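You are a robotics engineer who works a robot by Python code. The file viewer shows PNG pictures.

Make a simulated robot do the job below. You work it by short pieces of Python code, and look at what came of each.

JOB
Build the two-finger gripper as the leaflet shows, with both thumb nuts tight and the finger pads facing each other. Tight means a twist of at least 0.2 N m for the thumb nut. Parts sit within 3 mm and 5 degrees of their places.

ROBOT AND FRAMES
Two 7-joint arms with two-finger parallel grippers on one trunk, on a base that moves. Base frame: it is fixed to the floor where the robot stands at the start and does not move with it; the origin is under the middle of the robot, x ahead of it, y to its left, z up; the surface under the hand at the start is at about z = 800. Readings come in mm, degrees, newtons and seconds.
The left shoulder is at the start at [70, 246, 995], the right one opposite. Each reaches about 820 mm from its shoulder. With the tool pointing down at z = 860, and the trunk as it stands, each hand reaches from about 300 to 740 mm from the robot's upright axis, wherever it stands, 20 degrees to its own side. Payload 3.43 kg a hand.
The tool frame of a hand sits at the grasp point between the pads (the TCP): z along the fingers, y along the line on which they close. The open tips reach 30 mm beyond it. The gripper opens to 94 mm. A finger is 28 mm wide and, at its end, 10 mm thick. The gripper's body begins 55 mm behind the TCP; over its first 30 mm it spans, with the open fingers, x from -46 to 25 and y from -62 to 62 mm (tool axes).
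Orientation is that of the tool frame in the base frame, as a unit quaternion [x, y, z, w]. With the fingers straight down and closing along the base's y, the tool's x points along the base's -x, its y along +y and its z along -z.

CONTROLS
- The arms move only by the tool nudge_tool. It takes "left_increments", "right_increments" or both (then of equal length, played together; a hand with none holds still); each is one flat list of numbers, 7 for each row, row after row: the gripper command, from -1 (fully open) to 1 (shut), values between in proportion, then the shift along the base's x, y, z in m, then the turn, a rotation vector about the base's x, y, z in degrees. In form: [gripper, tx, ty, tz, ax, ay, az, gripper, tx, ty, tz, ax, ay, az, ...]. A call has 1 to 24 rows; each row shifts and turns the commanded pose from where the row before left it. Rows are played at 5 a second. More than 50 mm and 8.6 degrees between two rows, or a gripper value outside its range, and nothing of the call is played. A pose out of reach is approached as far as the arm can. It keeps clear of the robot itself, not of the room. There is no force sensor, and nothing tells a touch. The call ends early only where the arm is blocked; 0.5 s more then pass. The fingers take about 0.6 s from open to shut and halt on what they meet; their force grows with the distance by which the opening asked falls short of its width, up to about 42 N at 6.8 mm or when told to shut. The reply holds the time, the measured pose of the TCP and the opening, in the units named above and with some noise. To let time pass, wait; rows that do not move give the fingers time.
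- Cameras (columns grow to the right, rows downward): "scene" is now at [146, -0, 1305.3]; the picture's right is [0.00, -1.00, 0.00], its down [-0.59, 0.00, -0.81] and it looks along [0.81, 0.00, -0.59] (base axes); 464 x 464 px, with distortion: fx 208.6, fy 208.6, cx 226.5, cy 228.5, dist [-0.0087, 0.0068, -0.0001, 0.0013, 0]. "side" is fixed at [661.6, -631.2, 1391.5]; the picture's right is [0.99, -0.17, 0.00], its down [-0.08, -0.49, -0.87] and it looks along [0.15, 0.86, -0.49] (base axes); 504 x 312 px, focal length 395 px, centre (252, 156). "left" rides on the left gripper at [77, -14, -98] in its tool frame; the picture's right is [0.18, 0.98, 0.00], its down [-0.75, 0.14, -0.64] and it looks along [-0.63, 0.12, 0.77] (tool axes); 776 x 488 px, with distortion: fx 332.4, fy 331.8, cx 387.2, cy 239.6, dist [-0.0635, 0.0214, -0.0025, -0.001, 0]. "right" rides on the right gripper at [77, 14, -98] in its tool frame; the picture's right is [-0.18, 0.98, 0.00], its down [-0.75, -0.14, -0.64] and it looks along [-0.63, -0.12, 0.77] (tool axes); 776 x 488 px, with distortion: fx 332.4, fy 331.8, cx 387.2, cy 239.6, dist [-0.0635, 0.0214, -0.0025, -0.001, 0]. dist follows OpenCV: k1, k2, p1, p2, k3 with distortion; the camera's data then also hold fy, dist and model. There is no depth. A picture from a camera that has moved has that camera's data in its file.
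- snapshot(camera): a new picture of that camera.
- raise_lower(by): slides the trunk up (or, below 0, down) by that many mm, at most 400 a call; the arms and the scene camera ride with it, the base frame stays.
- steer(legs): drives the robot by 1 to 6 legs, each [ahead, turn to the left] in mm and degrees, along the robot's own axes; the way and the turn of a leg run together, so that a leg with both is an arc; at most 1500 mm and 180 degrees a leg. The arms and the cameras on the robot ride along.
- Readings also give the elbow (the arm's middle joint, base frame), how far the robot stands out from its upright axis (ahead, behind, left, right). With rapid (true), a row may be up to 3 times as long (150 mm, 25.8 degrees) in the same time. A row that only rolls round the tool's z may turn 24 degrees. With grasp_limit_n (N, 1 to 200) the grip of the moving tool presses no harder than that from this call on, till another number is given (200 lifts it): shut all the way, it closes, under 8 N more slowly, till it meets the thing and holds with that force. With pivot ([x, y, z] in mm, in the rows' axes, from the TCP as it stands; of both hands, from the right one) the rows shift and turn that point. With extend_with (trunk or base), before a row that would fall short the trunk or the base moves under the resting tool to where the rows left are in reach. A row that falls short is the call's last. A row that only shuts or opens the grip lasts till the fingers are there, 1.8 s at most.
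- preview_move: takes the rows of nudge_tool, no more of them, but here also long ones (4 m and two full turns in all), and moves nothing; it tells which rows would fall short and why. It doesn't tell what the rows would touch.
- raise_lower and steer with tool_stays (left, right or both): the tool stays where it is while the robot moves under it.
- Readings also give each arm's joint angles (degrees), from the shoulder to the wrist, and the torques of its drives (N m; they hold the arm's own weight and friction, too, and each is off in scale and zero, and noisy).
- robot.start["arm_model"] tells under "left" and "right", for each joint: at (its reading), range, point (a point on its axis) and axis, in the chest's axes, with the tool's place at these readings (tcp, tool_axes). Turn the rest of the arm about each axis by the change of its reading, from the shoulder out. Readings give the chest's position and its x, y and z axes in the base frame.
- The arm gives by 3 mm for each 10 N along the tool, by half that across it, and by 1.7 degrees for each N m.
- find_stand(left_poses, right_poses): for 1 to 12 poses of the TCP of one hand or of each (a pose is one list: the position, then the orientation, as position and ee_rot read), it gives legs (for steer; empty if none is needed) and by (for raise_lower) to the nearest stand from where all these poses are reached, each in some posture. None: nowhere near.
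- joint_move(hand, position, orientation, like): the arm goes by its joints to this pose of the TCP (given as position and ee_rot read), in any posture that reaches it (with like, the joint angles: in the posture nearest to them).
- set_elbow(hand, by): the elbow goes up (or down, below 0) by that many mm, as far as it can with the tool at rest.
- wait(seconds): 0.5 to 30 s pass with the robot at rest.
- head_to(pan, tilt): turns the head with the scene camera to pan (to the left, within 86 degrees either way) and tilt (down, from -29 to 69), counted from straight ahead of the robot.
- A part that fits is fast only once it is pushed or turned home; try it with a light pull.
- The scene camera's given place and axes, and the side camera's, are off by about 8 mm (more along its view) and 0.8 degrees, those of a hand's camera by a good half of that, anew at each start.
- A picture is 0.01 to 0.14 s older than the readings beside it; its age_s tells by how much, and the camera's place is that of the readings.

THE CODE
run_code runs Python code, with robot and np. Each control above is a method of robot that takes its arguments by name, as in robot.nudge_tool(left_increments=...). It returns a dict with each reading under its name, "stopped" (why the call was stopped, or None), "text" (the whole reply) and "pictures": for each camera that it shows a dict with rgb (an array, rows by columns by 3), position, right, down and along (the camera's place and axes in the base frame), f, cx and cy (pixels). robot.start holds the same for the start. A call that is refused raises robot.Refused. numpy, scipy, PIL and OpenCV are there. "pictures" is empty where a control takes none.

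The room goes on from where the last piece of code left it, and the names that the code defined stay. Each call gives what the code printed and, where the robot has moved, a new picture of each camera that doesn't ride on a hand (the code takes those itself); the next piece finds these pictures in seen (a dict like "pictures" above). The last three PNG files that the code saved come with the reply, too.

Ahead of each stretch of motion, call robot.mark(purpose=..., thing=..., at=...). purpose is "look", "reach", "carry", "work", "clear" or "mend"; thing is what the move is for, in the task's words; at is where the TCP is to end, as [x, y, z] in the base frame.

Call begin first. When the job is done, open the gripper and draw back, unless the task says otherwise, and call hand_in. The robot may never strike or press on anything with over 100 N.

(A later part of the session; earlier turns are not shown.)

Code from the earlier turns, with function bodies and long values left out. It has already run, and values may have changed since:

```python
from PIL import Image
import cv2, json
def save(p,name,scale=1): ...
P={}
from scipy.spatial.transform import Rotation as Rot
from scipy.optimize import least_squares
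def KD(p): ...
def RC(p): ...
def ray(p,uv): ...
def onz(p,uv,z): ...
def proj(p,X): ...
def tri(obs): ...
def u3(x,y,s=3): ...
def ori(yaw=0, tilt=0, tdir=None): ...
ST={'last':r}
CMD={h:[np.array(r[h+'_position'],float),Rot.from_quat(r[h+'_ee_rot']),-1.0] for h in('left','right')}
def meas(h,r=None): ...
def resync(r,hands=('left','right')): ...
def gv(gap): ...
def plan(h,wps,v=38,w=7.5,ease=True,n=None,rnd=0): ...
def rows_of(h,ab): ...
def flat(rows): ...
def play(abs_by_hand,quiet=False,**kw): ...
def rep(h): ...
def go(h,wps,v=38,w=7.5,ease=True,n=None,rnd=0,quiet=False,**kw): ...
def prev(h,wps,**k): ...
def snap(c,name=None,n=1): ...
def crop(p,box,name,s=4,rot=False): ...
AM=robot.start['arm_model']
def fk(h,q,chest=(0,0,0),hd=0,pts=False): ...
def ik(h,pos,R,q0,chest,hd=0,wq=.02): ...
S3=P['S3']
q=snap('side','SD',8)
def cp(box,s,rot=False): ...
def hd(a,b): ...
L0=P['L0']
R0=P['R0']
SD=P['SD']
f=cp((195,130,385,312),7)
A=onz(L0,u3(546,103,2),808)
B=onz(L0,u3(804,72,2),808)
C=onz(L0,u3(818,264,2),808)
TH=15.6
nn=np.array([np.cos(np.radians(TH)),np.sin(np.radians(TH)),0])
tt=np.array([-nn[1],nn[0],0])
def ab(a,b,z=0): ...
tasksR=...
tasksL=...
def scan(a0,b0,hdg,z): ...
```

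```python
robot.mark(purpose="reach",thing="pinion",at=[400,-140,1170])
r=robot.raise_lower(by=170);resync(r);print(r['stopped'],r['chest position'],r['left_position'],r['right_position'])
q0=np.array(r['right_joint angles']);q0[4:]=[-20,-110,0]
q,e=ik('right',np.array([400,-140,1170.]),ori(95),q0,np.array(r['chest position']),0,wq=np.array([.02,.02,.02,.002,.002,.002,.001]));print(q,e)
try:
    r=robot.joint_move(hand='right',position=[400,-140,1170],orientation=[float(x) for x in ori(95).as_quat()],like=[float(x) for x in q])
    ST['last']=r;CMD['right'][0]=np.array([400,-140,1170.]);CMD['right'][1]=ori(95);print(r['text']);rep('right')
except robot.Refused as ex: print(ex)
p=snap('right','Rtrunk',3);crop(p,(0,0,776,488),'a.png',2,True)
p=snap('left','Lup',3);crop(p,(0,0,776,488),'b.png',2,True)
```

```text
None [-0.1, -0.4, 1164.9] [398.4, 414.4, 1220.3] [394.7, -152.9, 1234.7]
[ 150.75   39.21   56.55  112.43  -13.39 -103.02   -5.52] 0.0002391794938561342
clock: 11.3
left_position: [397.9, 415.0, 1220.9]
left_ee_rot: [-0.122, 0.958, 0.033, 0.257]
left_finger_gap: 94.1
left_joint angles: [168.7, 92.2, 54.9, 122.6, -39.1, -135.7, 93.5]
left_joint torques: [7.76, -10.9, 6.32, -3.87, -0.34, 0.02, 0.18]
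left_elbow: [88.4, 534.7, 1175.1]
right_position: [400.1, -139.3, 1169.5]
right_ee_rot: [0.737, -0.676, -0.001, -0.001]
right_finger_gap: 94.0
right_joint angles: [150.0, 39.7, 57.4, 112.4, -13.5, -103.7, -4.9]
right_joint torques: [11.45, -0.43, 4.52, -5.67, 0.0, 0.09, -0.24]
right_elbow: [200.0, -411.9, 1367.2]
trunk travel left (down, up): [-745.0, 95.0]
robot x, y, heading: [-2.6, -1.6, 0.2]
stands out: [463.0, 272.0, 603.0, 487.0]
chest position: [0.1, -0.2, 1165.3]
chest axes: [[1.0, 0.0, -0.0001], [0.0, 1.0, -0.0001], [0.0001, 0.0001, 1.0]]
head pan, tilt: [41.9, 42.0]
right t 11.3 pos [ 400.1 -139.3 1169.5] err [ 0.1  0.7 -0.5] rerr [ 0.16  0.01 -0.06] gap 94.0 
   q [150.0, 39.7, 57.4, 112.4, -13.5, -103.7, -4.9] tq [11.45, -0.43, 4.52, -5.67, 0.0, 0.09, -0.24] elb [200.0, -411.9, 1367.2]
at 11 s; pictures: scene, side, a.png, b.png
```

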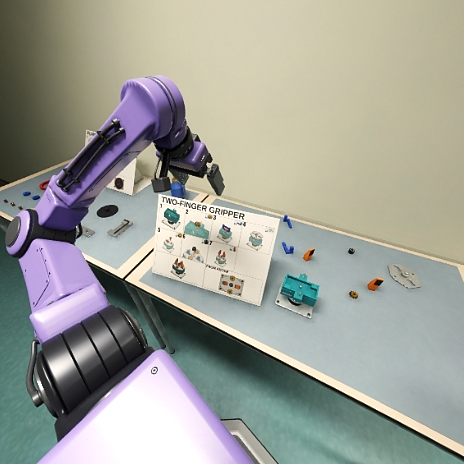

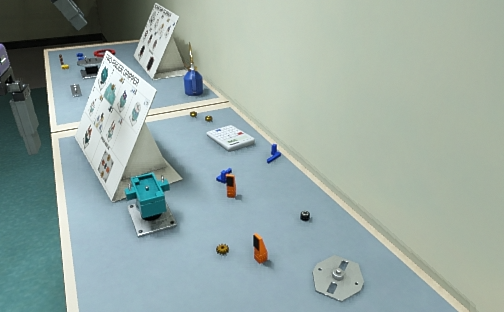

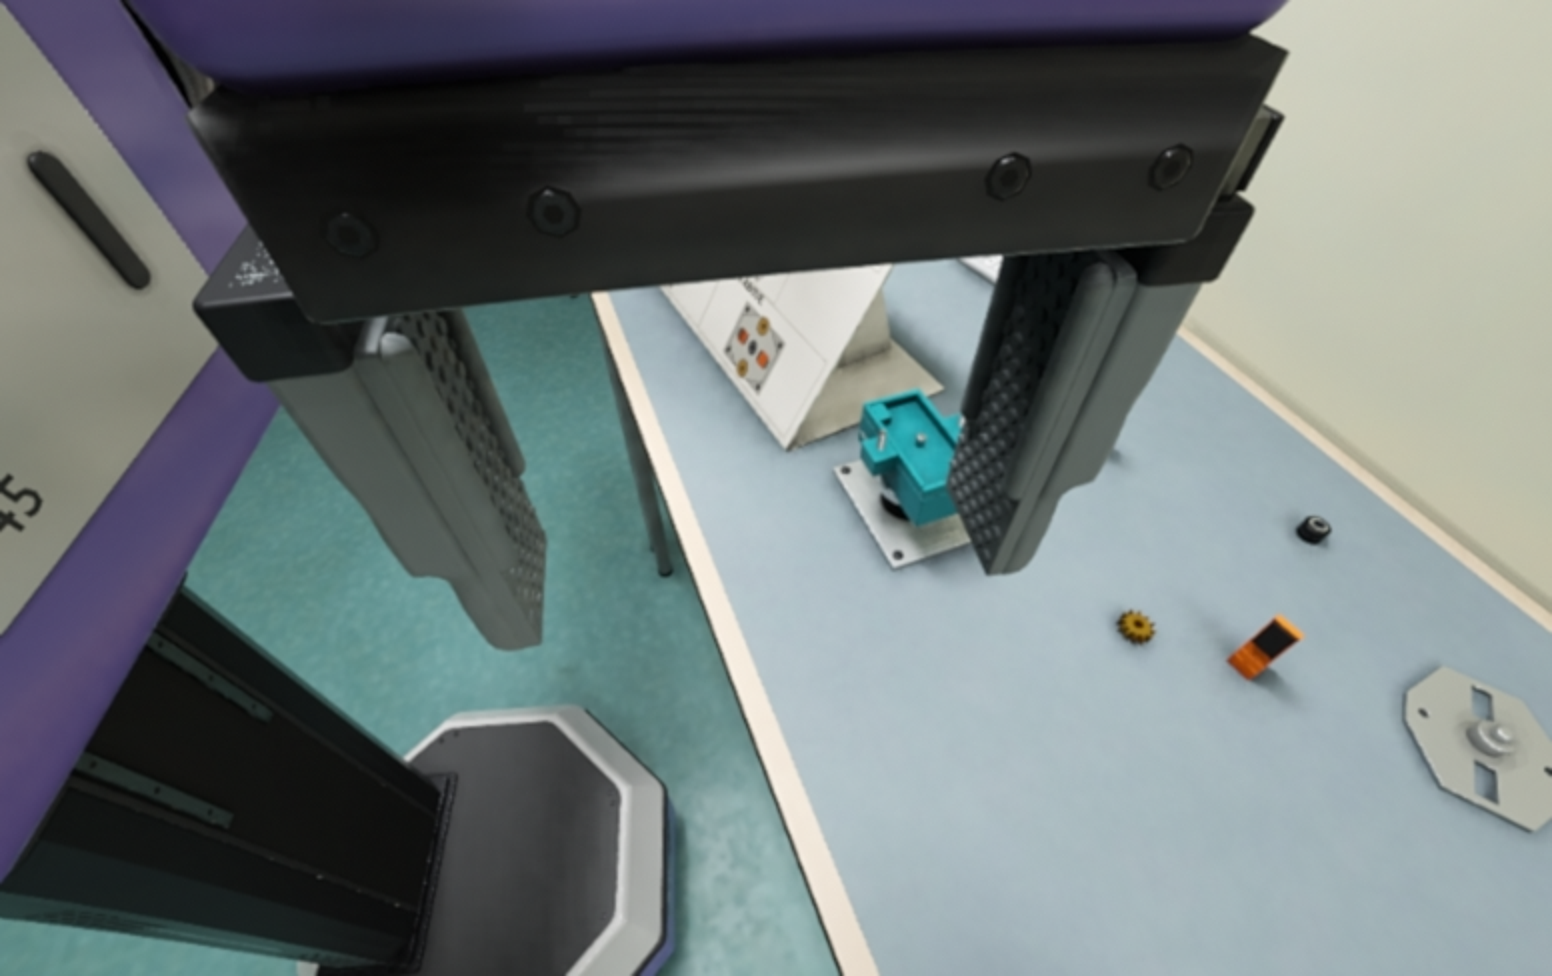

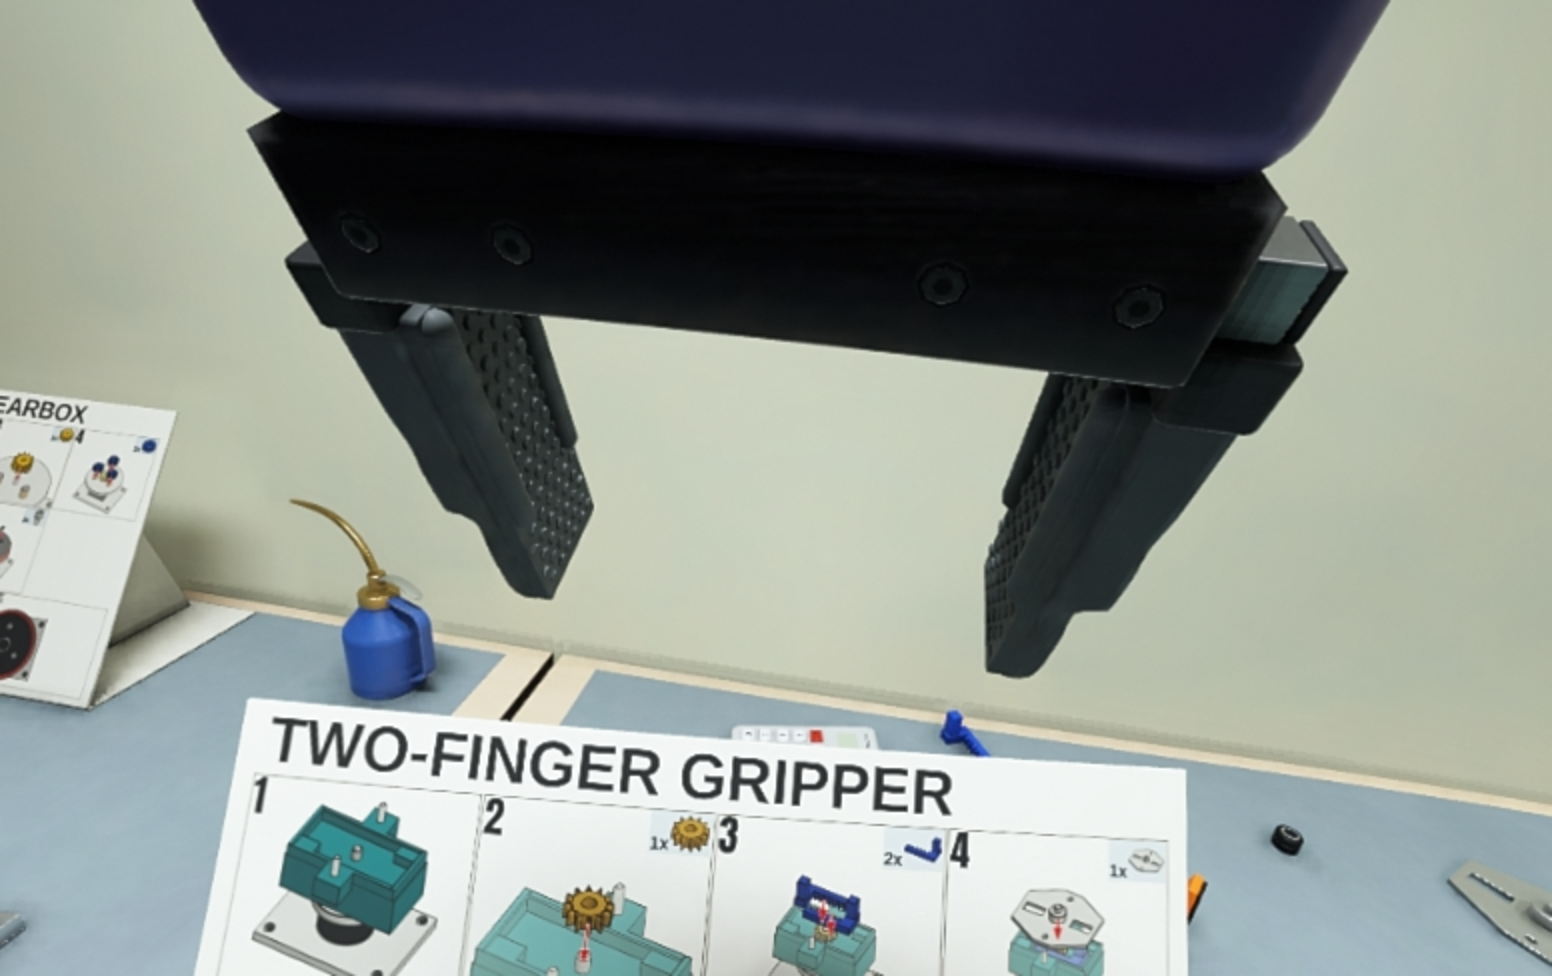

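```python
p=P['Rtrunk'];f=cp((0,0,776,488),2,True)
for z in (150,200,250):
    print(z,[onz(p,f(*uv),z) for uv in [(455,777),(420,965),(667,785),(665,940),(583,708),(450,714)]])
def onx(p,uv,x):
    C,d=ray(p,uv);return C+d*(x-C[0])/d[0]
print('chest bottom',[onx(p,f(*uv),125) for uv in [(278,405),(183,580),(0,875)]])
print('chest bottom',[onx(p,f(*uv),100) for uv in [(278,405),(183,580),(0,875)]])
print('col',[onx(p,f(*uv),-20) for uv in [(183,590),(440,790),(10,890),(400,950)]])
print('edge',[onz(p,f(*uv),802)@nn for uv in [(594,295),(843,975)]], 'leg',onz(p,f(665,572),0)@np.c_[nn,tt])
```

```text
150 [array([-103.46,  164.61,  150.  ]), array([-102.5,  -95.4,  150. ]), array([246.3 , 122.58, 150.  ]), array([243.35, -93.52, 150.  ]), array([ 99.43, 266.  , 150.  ]), array([-133.93,  274.75,  150.  ])]
200 [array([-81.36, 147.52, 200.  ]), array([ -80.44, -100.85,  200.  ]), array([252.76, 107.38, 200.  ]), array([249.94, -99.06, 200.  ]), array([112.46, 244.38, 200.  ]), array([-110.47,  252.74,  200.  ])]
250 [array([-59.26, 130.44, 250.  ]), array([ -58.38, -106.31,  250.  ]), array([259.22,  92.17, 250.  ]), array([ 256.54, -104.6 ,  250.  ]), array([125.49, 222.77, 250.  ]), array([-87.01, 230.74, 250.  ])]
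chest bottom [array([ 125.  ,   95.44, 1011.6 ]), array([ 125.  ,  -25.84, 1009.44]), array([ 125.  , -149.77, 1013.61])]
chest bottom [array([100.  , 124.87, 987.47]), array([100.  ,  -7.82, 985.1 ]), array([ 100.  , -143.41,  989.66])]
col [array([-20.  ,  72.64, 864.1 ]), array([-20.  ,  72.08, 376.23]), array([ -20.  , -118.43,  864.83]), array([ -20.  , -106.16,  395.42])]
edge [np.float64(365.22181287637454), np.float64(364.22327353393086)] leg [383.96 555.54]
at 11 s; pictures: none, as the robot has not moved
```

```python
robot.mark(purpose="reach",thing="pinion",at=[641,138,1170])
r=robot.steer(legs=[[0,37],[274,0],[0,-21.4]]);resync(r);print(r['text'])
r=robot.head_to(pan=-8,tilt=52);ST['last']=r
p=snap('right','R1',4);crop(p,(0,0,776,488),'a.png',2,True)
p=snap('left','L1',4);crop(p,(0,0,776,488),'b.png',2,True)
p=snap('scene','S4',4);crop(p,(0,0,464,464),'c.png',3)
```

```text
clock: 16.6
left_position: [490.0, 667.8, 1222.0]
left_ee_rot: [-0.25, 0.933, 0.067, 0.249]
left_finger_gap: 94.1
left_joint angles: [168.7, 92.0, 55.0, 122.5, -39.0, -135.6, 93.5]
left_joint torques: [8.2, -11.4, 6.17, -3.95, -0.36, -0.02, 0.23]
left_elbow: [160.8, 703.1, 1173.9]
right_position: [640.7, 134.8, 1171.2]
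right_ee_rot: [0.822, -0.569, -0.002, 0.001]
right_finger_gap: 94.0
right_joint angles: [150.2, 39.7, 57.3, 112.4, -13.5, -103.7, -5.0]
right_joint torques: [11.04, -1.1, 4.76, -5.84, 0.09, 0.01, -0.22]
right_elbow: [522.2, -179.8, 1363.5]
trunk travel left (down, up): [-745.0, 95.0]
robot x, y, heading: [215.2, 163.4, 15.7]
stands out: [464.0, 272.0, 602.0, 488.0]
chest position: [218.3, 161.7, 1164.7]
chest axes: [[0.9634, 0.268, -0.0003], [-0.268, 0.9634, 0.0004], [0.0004, -0.0003, 1.0]]
head pan, tilt: [41.9, 42.0]
at 18 s; pictures: scene, side, a.png, b.png, c.png
```

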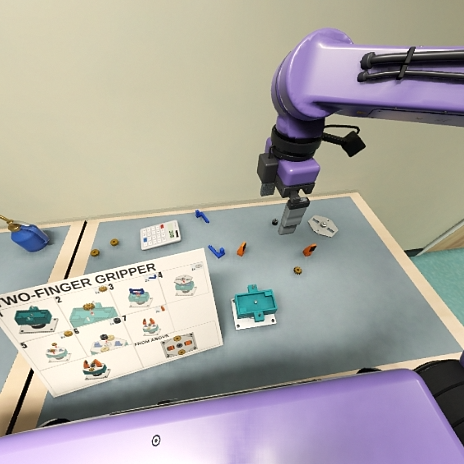

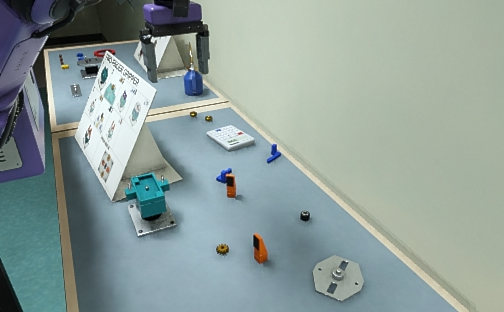

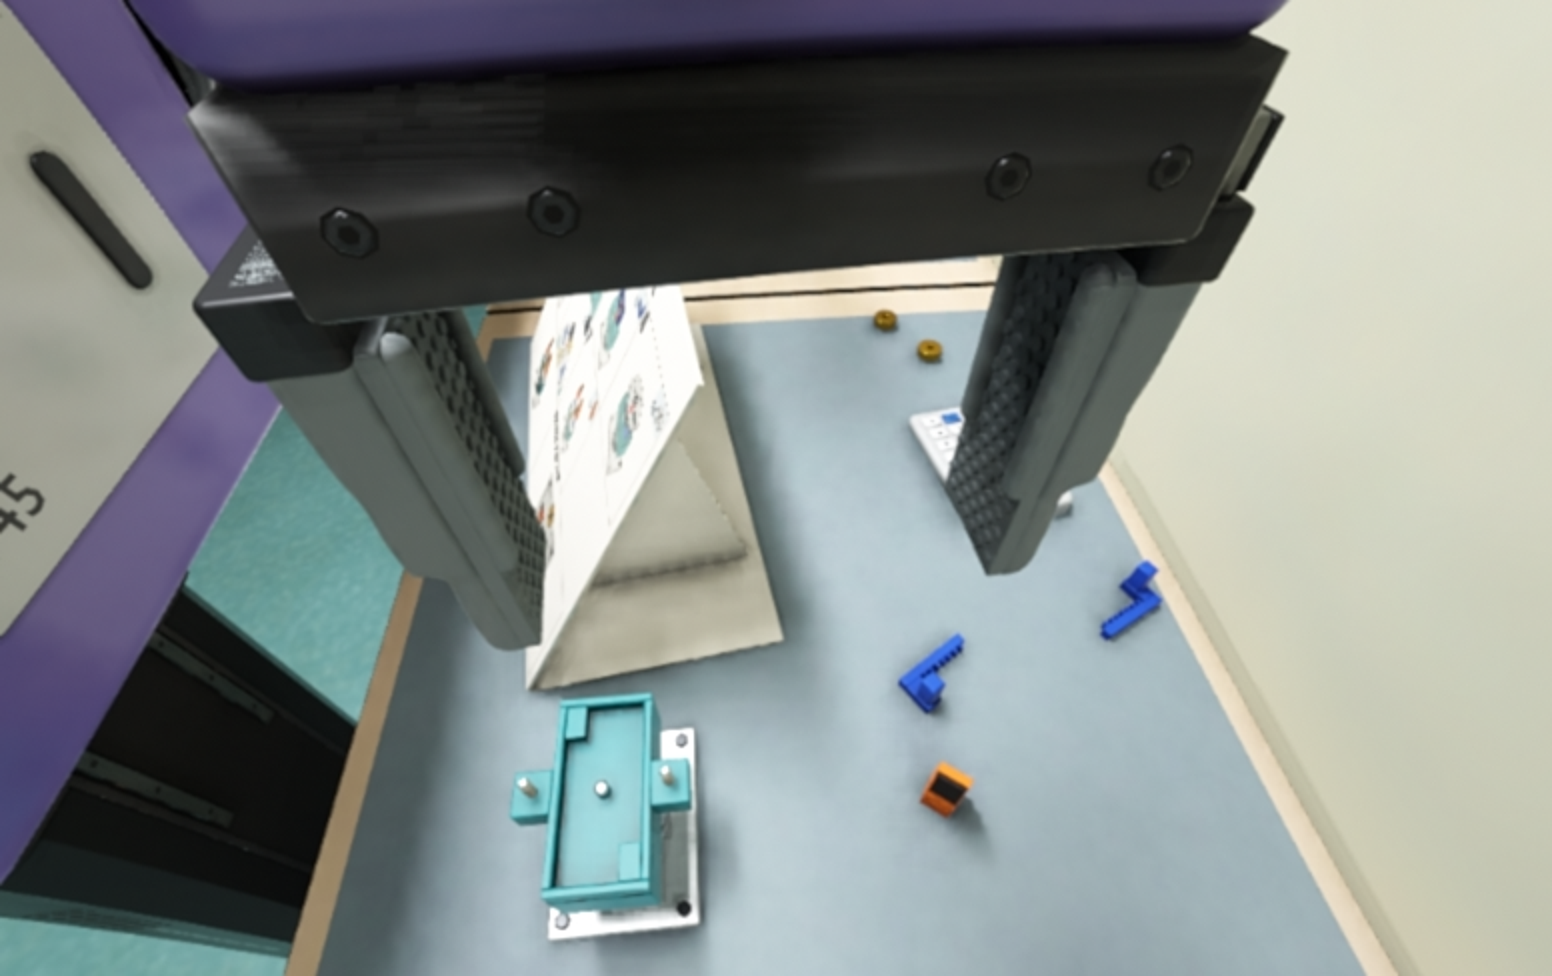

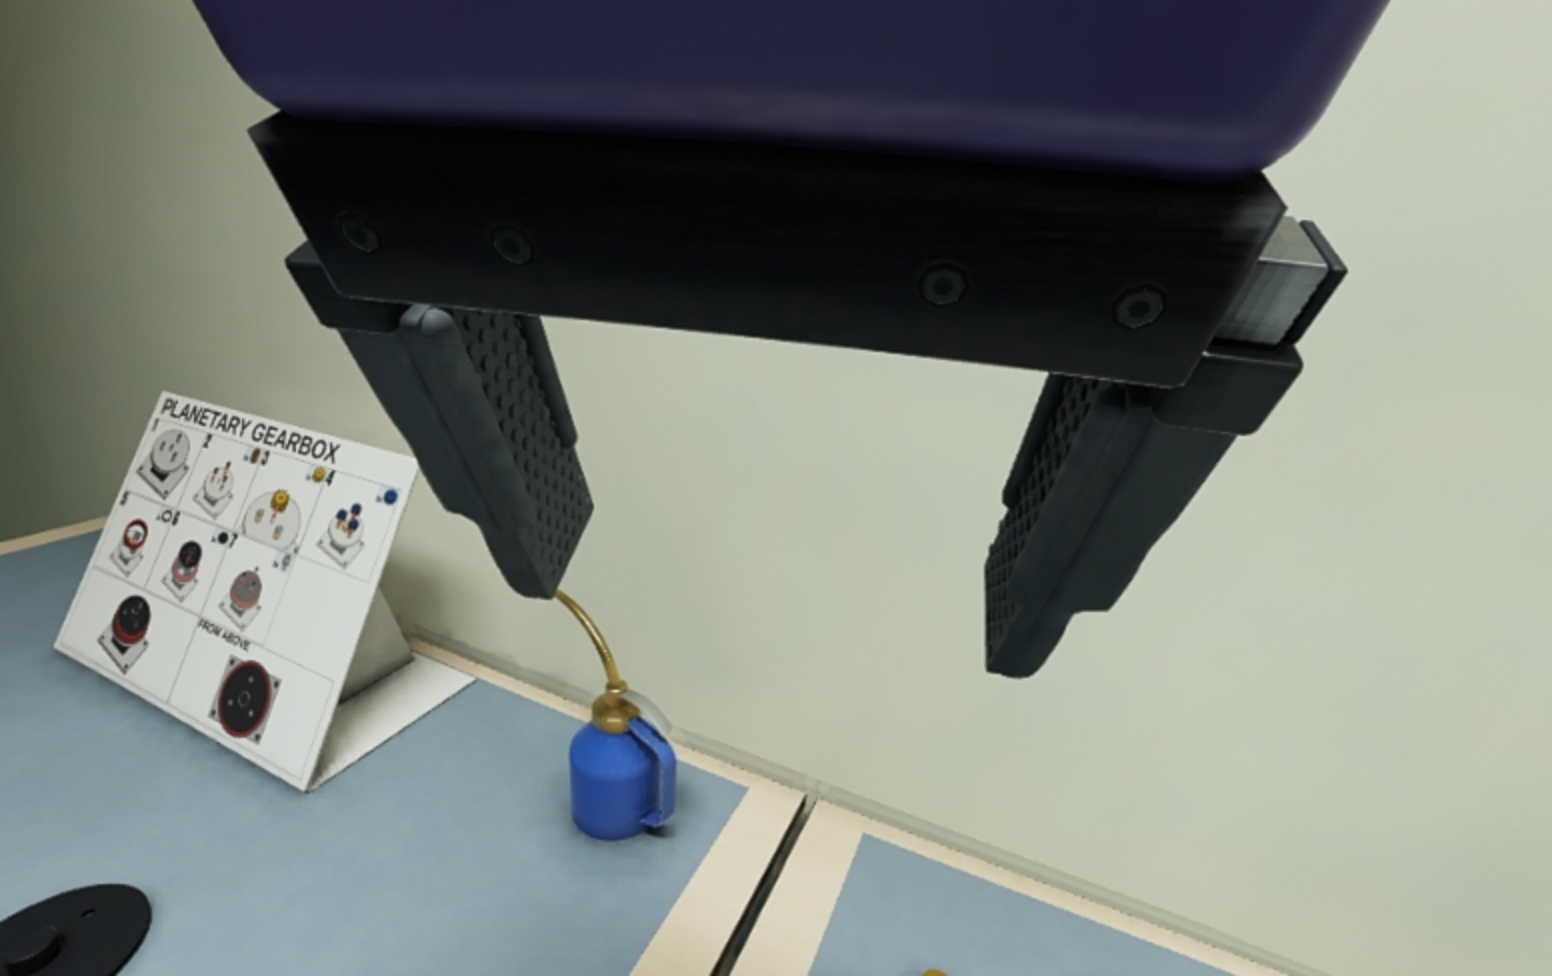

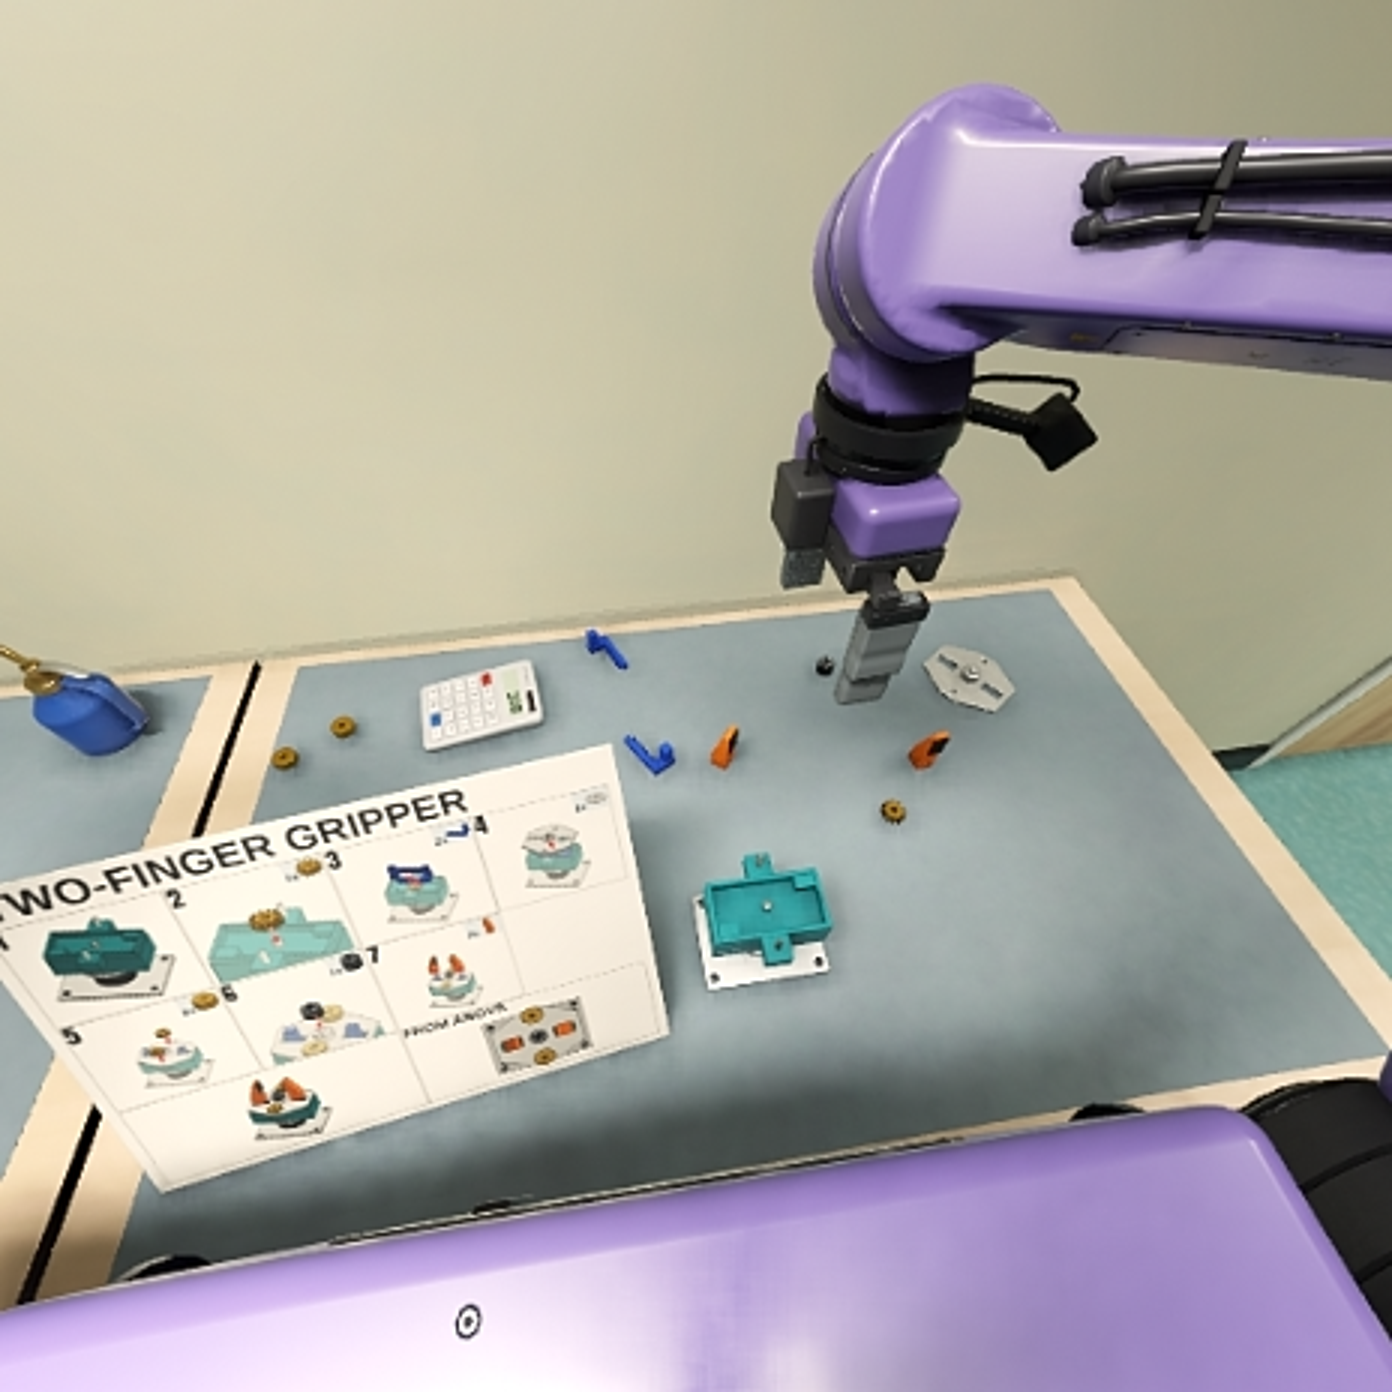

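```python
def tcp_of(p):
    h=p['cam'];return np.array(p['rd'][h+'_position'],float),Rot.from_quat(p['rd'][h+'_ee_rot'])
for k in ['R0','Rtrunk','R1','L0','Lleaf','Lup','L1']:
    p=P[k];t,R=tcp_of(p);Rc,C=RC(p);h=p['cam']
    ca=np.array(p['rd']['chest axes']);hdg=np.degrees(np.arctan2(ca[0,1],ca[0,0]))
    pf,Rf=fk(h,p['rd'][h+'_joint angles'],np.array(p['rd']['chest position']),hdg)
    print(k,R.inv().apply(C-t),np.degrees((R.inv()*Rot.from_matrix(Rc.T)).as_rotvec()),'fk-t',pf-t,np.degrees((Rot.from_matrix(Rf)*R.inv()).as_rotvec()))
for i in range(3):
    r=robot.snapshot(camera='right');print(r['pictures']['right']['position'],np.array(r['pictures']['right']['along'])*100,r.keys())
crop(P['R1'],(415,10,535,150),'a.png',9,True)
crop(P['Rtrunk'],(280,190,370,300),'b.png',10,True)
```

```text
R0 [ 80.    14.01 -96.73] [-29.06 -34.92  96.14] fk-t [ 0.66  0.44 -2.64] [ 0.07 -0.12 -0.04]
Rtrunk [ 76.73  15.98 -98.92] [-28.87 -34.78  95.95] fk-t [-0.04 -0.85  1.17] [-0.05  0.1   0.1 ]
R1 [ 75.74  16.34 -96.4 ] [-28.7  -34.9   96.01] fk-t [ 0.84 -1.02 -0.52] [ 0.04 -0.26  0.  ]
L0 [ 76.1 -13.5 -96. ] [-33.14 -27.59  75.94] fk-t [ 1.35  0.38 -3.42] [-0.01  0.03 -0.09]
Lleaf [ 77.43 -16.33 -97.04] [-33.3  -27.63  75.94] fk-t [ 1.07 -0.81 -0.76] [ 0.02 -0.17  0.08]
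Lup [ 76.47 -14.55 -97.13] [-33.16 -27.63  75.88] fk-t [ 0.16 -0.71  0.52] [-0.03 -0.01 -0.07]
L1 [ 76.62 -14.24 -97.58] [-33.29 -27.81  75.85] fk-t [ 0.94 -0.31  0.2 ] [ 0.1  -0.25  0.03]
[ 652.    58.5 1267.6] [-11.22  63.12 -76.74] dict_keys(['stopped', 'text', 'taken', 'pictures'])
[ 652.    58.5 1267.6] [-11.22  63.12 -76.74] dict_keys(['stopped', 'text', 'taken', 'pictures'])
[ 652.    58.5 1267.6] [-11.22  63.12 -76.74] dict_keys(['stopped', 'text', 'taken', 'pictures'])
at 18 s; pictures: a.png, b.png
```

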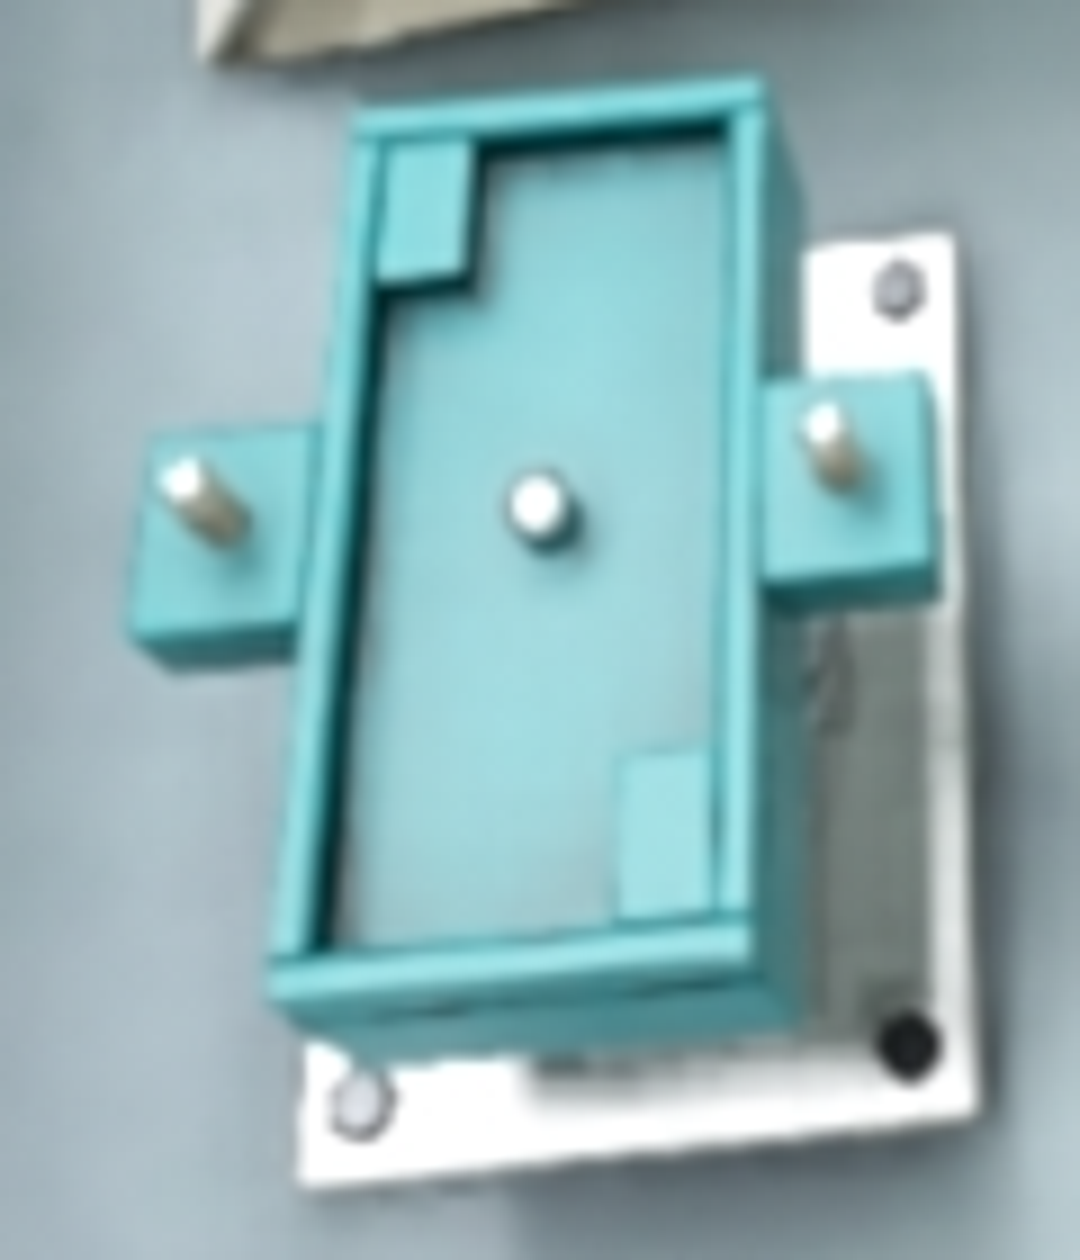

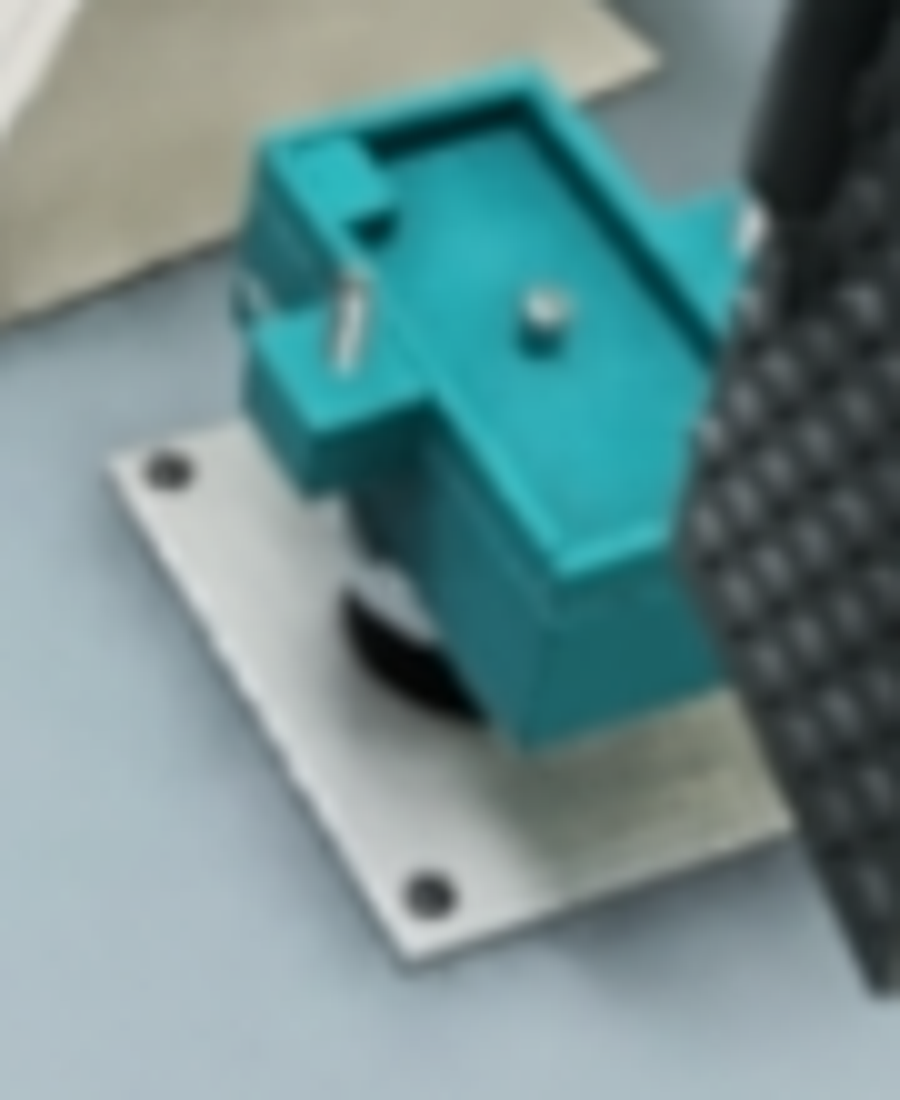

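```python
def cropim(p,box,s,rot=True):
    im=Image.fromarray(p['rgb']).crop(box); im=im.resize((im.width*s,im.height*s),Image.BICUBIC)
    return im.rotate(180) if rot else im
def gam(im,g=.6):
    return Image.fromarray((255*(np.array(im)/255.)**g).astype(np.uint8))
def side_by(ims,name):
    W=sum(i.width for i in ims);H=max(i.height for i in ims);o=Image.new('RGB',(W,H));x=0
    for i in ims:o.paste(i,(x,0));x+=i.width
    o.save(name)
side_by([gam(cropim(P['R0'],(490,150,580,270),8)),gam(cropim(P['R0'],(225,180,315,300),8))],'a.png')
side_by([gam(cropim(P['L1'],(470,170,560,290),8)),gam(cropim(P['L1'],(205,135,295,255),8))],'b.png')
```

```text
at 18 s; pictures: a.png, b.png
```

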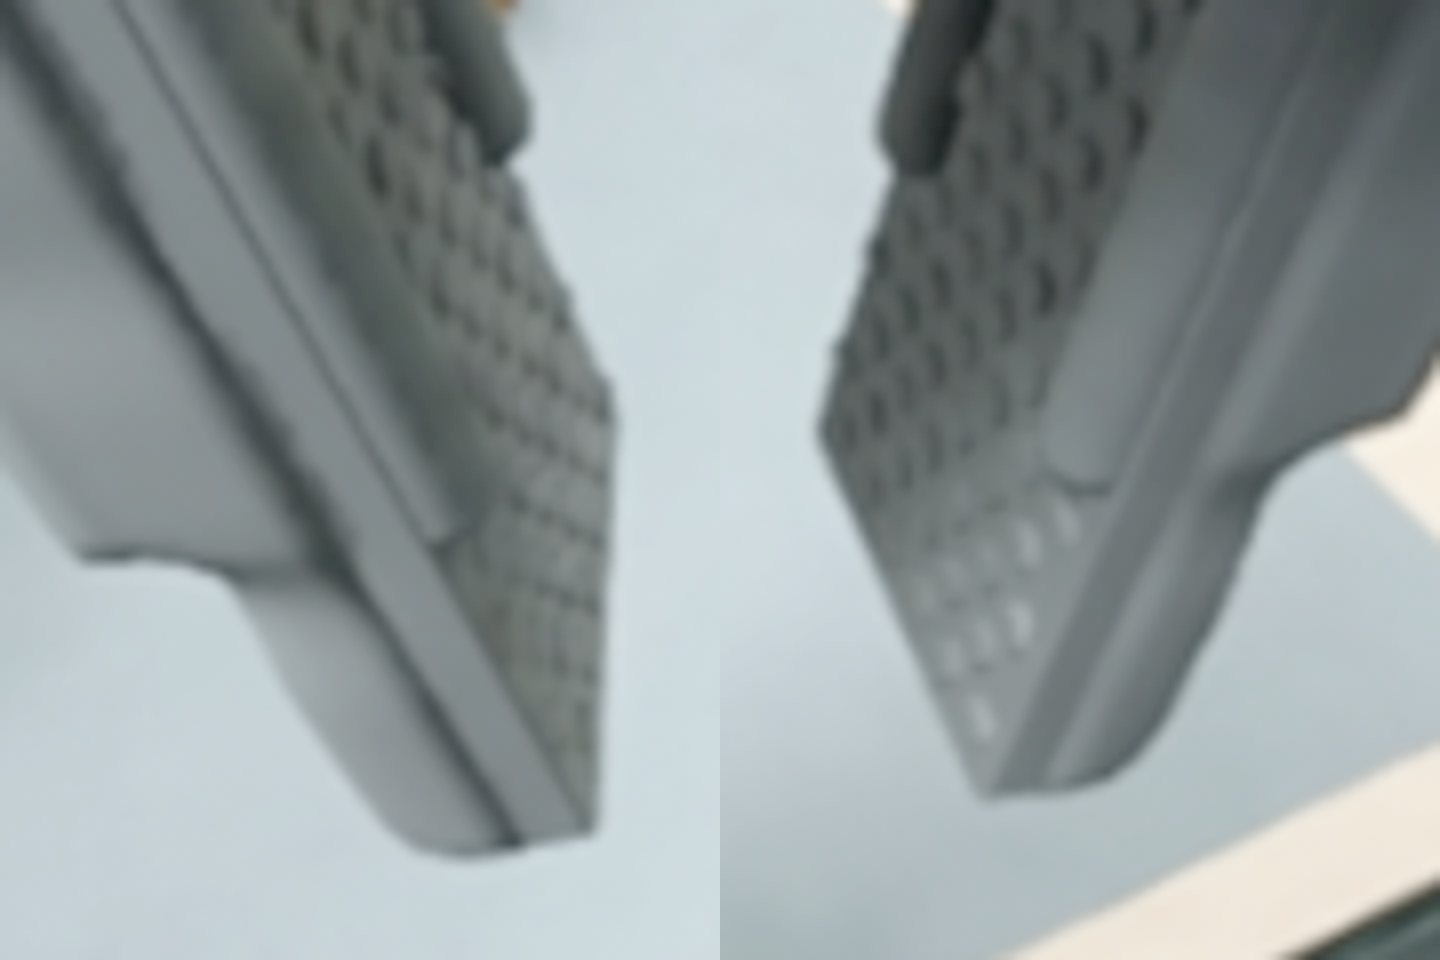

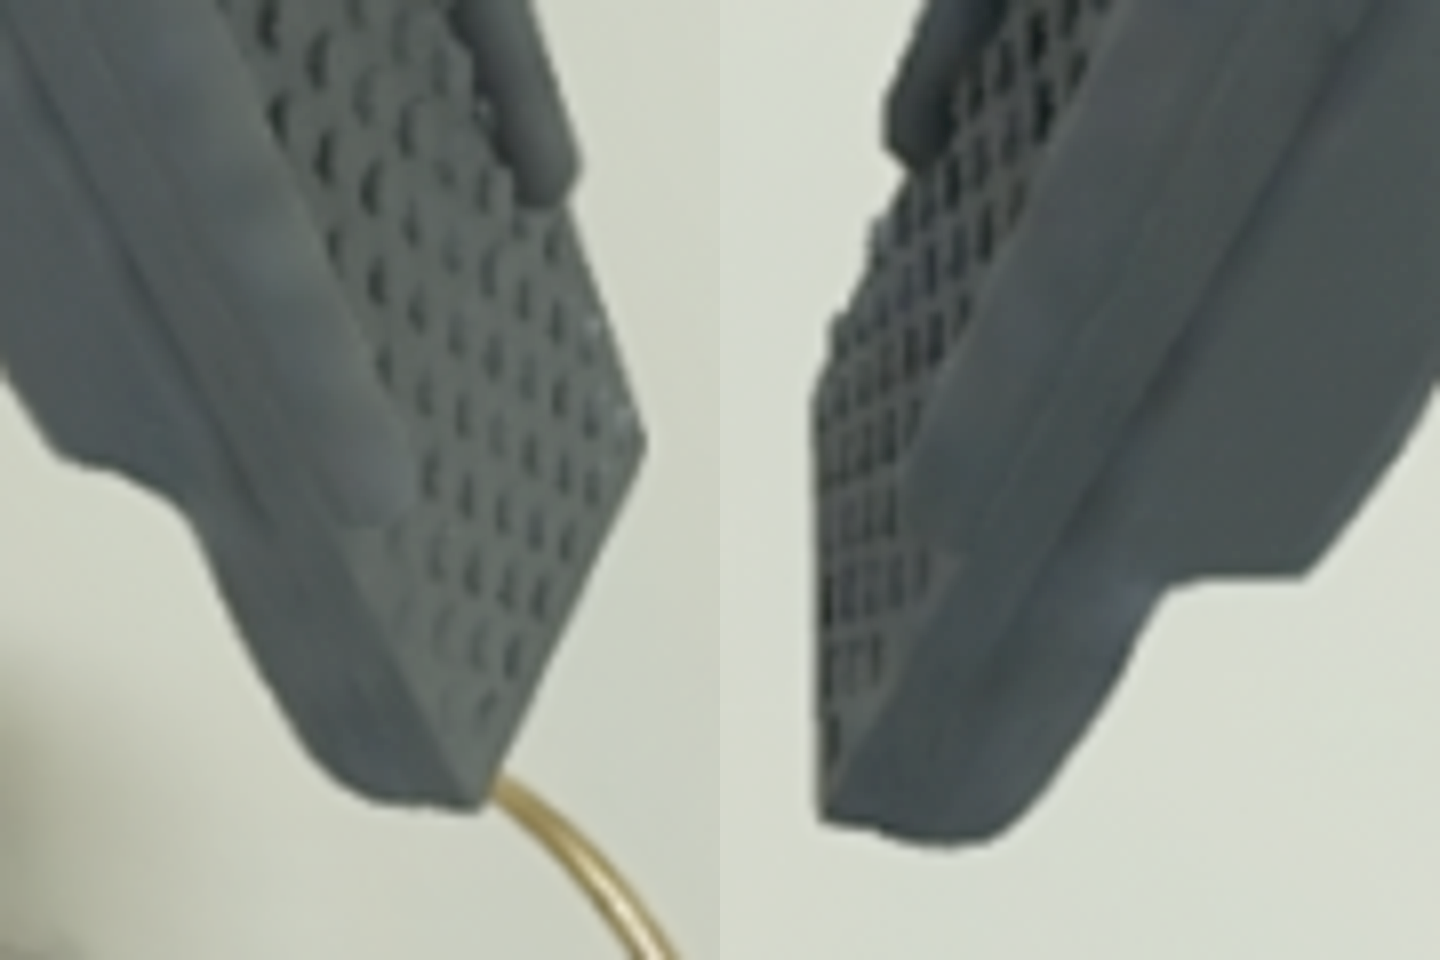

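```python
def ortho(M):
    U,_,V=np.linalg.svd(np.array(M,float));return U@V
NOM={'left':(ortho([[0.1838,0.9829,0.0],[-0.7543,0.1417,-0.641],[-0.6302,0.1172,0.7675]]),np.array([77,-14.3,-97.5])),
     'right':(ortho([[-0.1838,0.9829,0.0],[-0.7543,-0.1417,-0.641],[-0.6302,-0.1172,0.7675]]),np.array([77,14.3,-97.5]))}
def rv(v): return cv2.Rodrigues(np.radians(np.array(v,float)))[0]
def best_tcp(p):
    h=p['cam'];t,R=tcp_of(p);Rc,C=RC(p);Rn,Cn=NOM[h]
    R2=Rot.from_matrix(Rc.T@Rn);Rs=[R,R2];ts=[t,C-R2.apply(Cn)]
    if 'cmd' in p and np.linalg.norm(p['cmd'][0]-t)<4: ts+= [p['cmd'][0]];Rs+=[p['cmd'][1]]
    return np.mean(ts,0),Rot.from_quat([x.as_quat() for x in Rs]).mean().as_matrix()
def pj(Xc,p=None):
    x=Xc[...,0]/Xc[...,2];y=Xc[...,1]/Xc[...,2];r2=x*x+y*y
    k1,k2,p1,p2=-0.0635,0.0214,-0.0025,-0.001;d=1+k1*r2+k2*r2*r2
    return np.stack([332.4*(x*d+2*p1*x*y+p2*(r2+2*x*x))+387.2,331.8*(y*d+p1*(r2+2*y*y)+2*p2*x*y)+239.6],-1)
def camT(h,he):  # camera in tool frame: rows = camera axes, centre
    Rn,Cn=NOM[h];return Rn@rv(he[3:]).T,Cn+he[:3]
def camW(h,he,t,R):
    Rc,C=camT(h,he);return Rc@R.T,t+R@C
D0=dict(Lx=26,Ly=49,t=4,hw=11,hb=40,bx=11,by=30,bh=2,ly=12,lx=48,lh=18,sx=37,sh=15,ph=2,px=45,py=60,pz=78)
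def HP(d):
    g=lambda *a:np.array(a,float);o={}
    for sx,a in((1,'f'),(-1,'n')):
        for sy,b in((1,'l'),(-1,'r')):
            o['o'+a+b]=g(sx*d['Lx'],sy*d['Ly'],0);o['i'+a+b]=g(sx*(d['Lx']-d['t']),sy*(d['Ly']-d['t']),0)
            o['b'+a+b]=g(sx*d['Lx'],sy*d['Ly'],-d['hb']);o['l'+a+b]=g(sx*d['lx'],sy*d['ly'],0);o['lb'+a+b]=g(sx*d['lx'],sy*d['ly'],-d['lh'])
            o['p'+a+b]=g(sx*d['px'],sy*d['py'],-d['pz'])
        o['s'+a]=g(sx*d['sx'],0,d['sh']);o['k'+a]=g(sx*d['bx'],-sx*d['by'],-d['bh']);o['kb'+a]=g(sx*d['bx'],-sx*d['by'],-d['hw'])
    o['pin']=g(0,0,-d['ph']);return o
OB={}
def addobs(k,f,dct): OB.setdefault(k,{}).update({n:f(*uv) for n,uv in dct.items()})
addobs('L0',cp((250,25,420,190),8,True),dict(ofl=(135,313),onl=(172,856),onr=(1270,735),ifl=(183,355),inr=(1207,700),kn=(395,666),kf=(935,383),kbf=(928,412),lfl=(490,104),lfr=(695,86),lnl=(650,1060),lnr=(908,1030),lbnl=(635,1095),sf=(627,97),sn=(788,857),pin=(675,518),bnl=(182,967),bnr=(1155,858),pnl=(142,1228),pnr=(1178,1100),pfl=(90,462)))
addobs('R0',cp((590,100,776,250),8,True),dict(ofl=(143,355),onl=(42,700),onr=(1025,378),ofr=(1023,82),ifl=(183,378),inr=(978,368),kn=(300,528),kf=(845,225),kbf=(895,260),lfr=(718,78),lnl=(418,714),lnr=(653,633),lbnr=(748,702),sf=(520,78),sn=(428,520),pin=(588,368),bnl=(345,858),bnr=(1210,545),bfr=(1200,262),pnl=(487,1108),pnr=(1408,750),pfr=(1368,303)))
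addobs('R1',cp((415,10,535,150),9,True),dict(ofl=(762,78),onl=(355,118),onr=(268,995),ofr=(750,957),kn=(465,272),kf=(618,757),lnl=(152,437),lnr=(130,635),lfl=(922,372),lfr=(928,560),sn=(183,480),sf=(823,424),pin=(537,503),bfr=(800,1028),pnr=(300,1187),pfr=(977,1110),pfl=(952,235)))
addobs('Rtrunk',cp((280,190,370,300),10,True),dict(onl=(262,138),ofl=(537,62),onr=(562,572),lnl=(255,330),lnr=(315,430),sn=(352,283),pin=(546,303),bnr=(527,755),pnl=(105,463),pnr=(412,960)))
f1=cp((490,150,580,270),8,True);f2=cp((225,180,315,300),8,True);f3=cp((470,170,560,290),8,True);f4=cp((205,135,295,255),8,True);f5=cp((0,0,776,488),2,True)
FING={'right':np.array([f1(595,832),f1(618,420),f2(267,799),f2(97,432),f5(349,234),f5(553,212),f5(1008,176),f5(1171,167)]),
      'left':np.array([f3(482,813),f3(649,445),f4(100,821),f4(92,410),f5(360,233),f5(511,245),f5(943,284),f5(1139,306)])}
def gp(G):
    w,g,z,sx,y1,y2,sz=G
    return np.array([[w,g,z],[-w,g,z],[w,-g,z],[-w,-g,z],[sx,y2,sz],[sx,y1,sz],[sx,-y1,sz],[sx,-y2,sz]])
G0=np.array([14,47,30,20,22,40,-62.]);GS=np.array([.7,.5,.7,8,10,10,10])
keys=list(D0);views=list(OB)
def unpack(x):
    return {'right':x[:6],'left':x[6:12]},x[12:16],x[16:23],dict(zip(keys,x[23:23+len(keys)])),x[23+len(keys):].reshape(-1,6)
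BT={k:best_tcp(P[k]) for k in views}
def res(x):
    he,H,G,d,dv=unpack(x);o=HP(d);r_=[];Z=rv([0,0,H[3]])
    for k,e in zip(views,dv):
        h=P[k]['cam'];t,R=BT[k];Rc,C=camW(h,he[h],t+e[:3],rv(e[3:])@R)
        X=np.array([o[n] for n in OB[k]])@Z.T+H[:3]
        r_+=[((pj((X-C)@Rc.T)-np.array(list(OB[k].values())))/.4).ravel(),e[:3]/.7,e[3:]/.08]
    for h in he:
        Rc,C=camT(h,he[h]);r_+=[((pj((gp(G)-C)@Rc.T)-FING[h])/.5).ravel(),he[h][:3]/3,he[h][3:]/.35]
    r_.append((G-G0)/GS)
    return np.concatenate(r_)
x0=np.r_[np.zeros(12),551,143,885,16.3,G0,[D0[k] for k in keys],np.zeros(6*len(views))]
s=least_squares(res,x0,loss='soft_l1');he,H,G,d,dv=unpack(s.x)
sd=np.sqrt(np.diag(np.linalg.inv(s.jac.T@s.jac)))
print(he,H,G,{k:round(float(v),1) for k,v in d.items()},dv,sd[:23],np.std(s.fun),sep='\n')
for h in he:
    Rc,C=camT(h,he[h]);print((pj((gp(G)-C)@Rc.T)-FING[h]).T)
```

```text
{'right': array([ 5.7 , -2.31,  5.45,  0.17,  0.14, -0.43]), 'left': array([ 2.53, -2.16, -0.25, -0.29,  0.  , -0.01])}
[544.82 141.04 887.15  16.19]
[ 13.27  47.58  29.88  23.59  21.51  39.15 -63.6 ]
{'Lx': 26.6, 'Ly': 51.8, 't': 4.7, 'hw': 9.1, 'hb': 42.9, 'bx': 11.2, 'by': 29.5, 'bh': 0.6, 'ly': 11.5, 'lx': 47.5, 'lh': 17.2, 'sx': 36.9, 'sh': 18.2, 'ph': 0.5, 'px': 44.2, 'py': 59.4, 'pz': 81.1}
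[[-0.58 -0.28 -0.51 -0.01  0.02 -0.  ]
 [ 0.15  0.26  0.04  0.01  0.02 -0.  ]
 [ 0.55 -0.17  0.32  0.01 -0.02  0.01]
 [-0.14  0.18  0.08  0.03  0.02  0.  ]]
[0.79 0.24 1.12 0.06 0.11 0.09 0.78 0.34 1.17 0.09 0.13 0.11 0.72 0.62 1.54 0.11 0.17 0.39 0.7  0.72 0.3  0.54 1.04]
0.8373739247272327
[[-0.35 -0.02  0.66 -0.21  0.    0.05 -0.2   0.18]
 [-0.36  0.4   0.02 -0.49  0.09 -0.21  0.01  0.22]]
[[ 0.18  0.13  0.02 -0.27  0.09 -0.19  0.12 -0.05]
 [ 0.23 -0.36 -0.04  1.33 -0.04  0.24 -0.12 -0.15]]
at 18 s; pictures: none, as the robot has not moved
```

```python
HE={k:v.copy() for k,v in he.items()}
RES={'left':[],'right':[]}
_play=play
def play(abs_by_hand,quiet=False,free=True,**kw):
    r=_play(abs_by_hand,quiet=quiet,**kw)
    return r
_snap=snap
def snap(c,name=None,n=1):
    p=_snap(c,name,n)
    if c in CMD: p['cmd0']=(CMD[c][0].copy(),CMD[c][1])
    return p
def cal(p,pose=None):
    h=p['cam'];t,R=pose or p.get('pose') or best_tcp(p);Rc,C=camW(h,HE[h],t,R)
    q=dict(p);q.update(right=Rc[0],down=Rc[1],along=Rc[2],position=C);return q
f=cp((0,0,776,488),2,True)
g=onz(cal(P['Rtrunk']),f(1137,624),810);print(g)
robot.mark(purpose="reach",thing="pinion",at=[g[0],g[1],832])
wps=[((g[0]-10,g[1]+20,960),ori(30),gv(56)),((g[0],g[1],875),ori(16),gv(50))]
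prev('right',wps)
go('right',wps,rnd=1)
p=snap('right','Rg1',4);crop(p,(0,0,776,488),'a.png',2,True)
```

```text
[697.03  -0.5  810.  ]
every row is in reach
right t 21.9 pos [697.4  -0.4 874.1] err [ 0.37  0.1  -0.9 ] rerr [-0.27  0.31 -0.02] gap 49.8 
   q [135.2, 46.5, 17.4, 120.1, -62.6, -54.3, 62.7] tq [12.5, -3.09, 4.38, -2.42, 0.18, -0.08, -0.24] elb [563.5, -207.3, 1291.2]
at 22 s; pictures: scene, side, a.png
```

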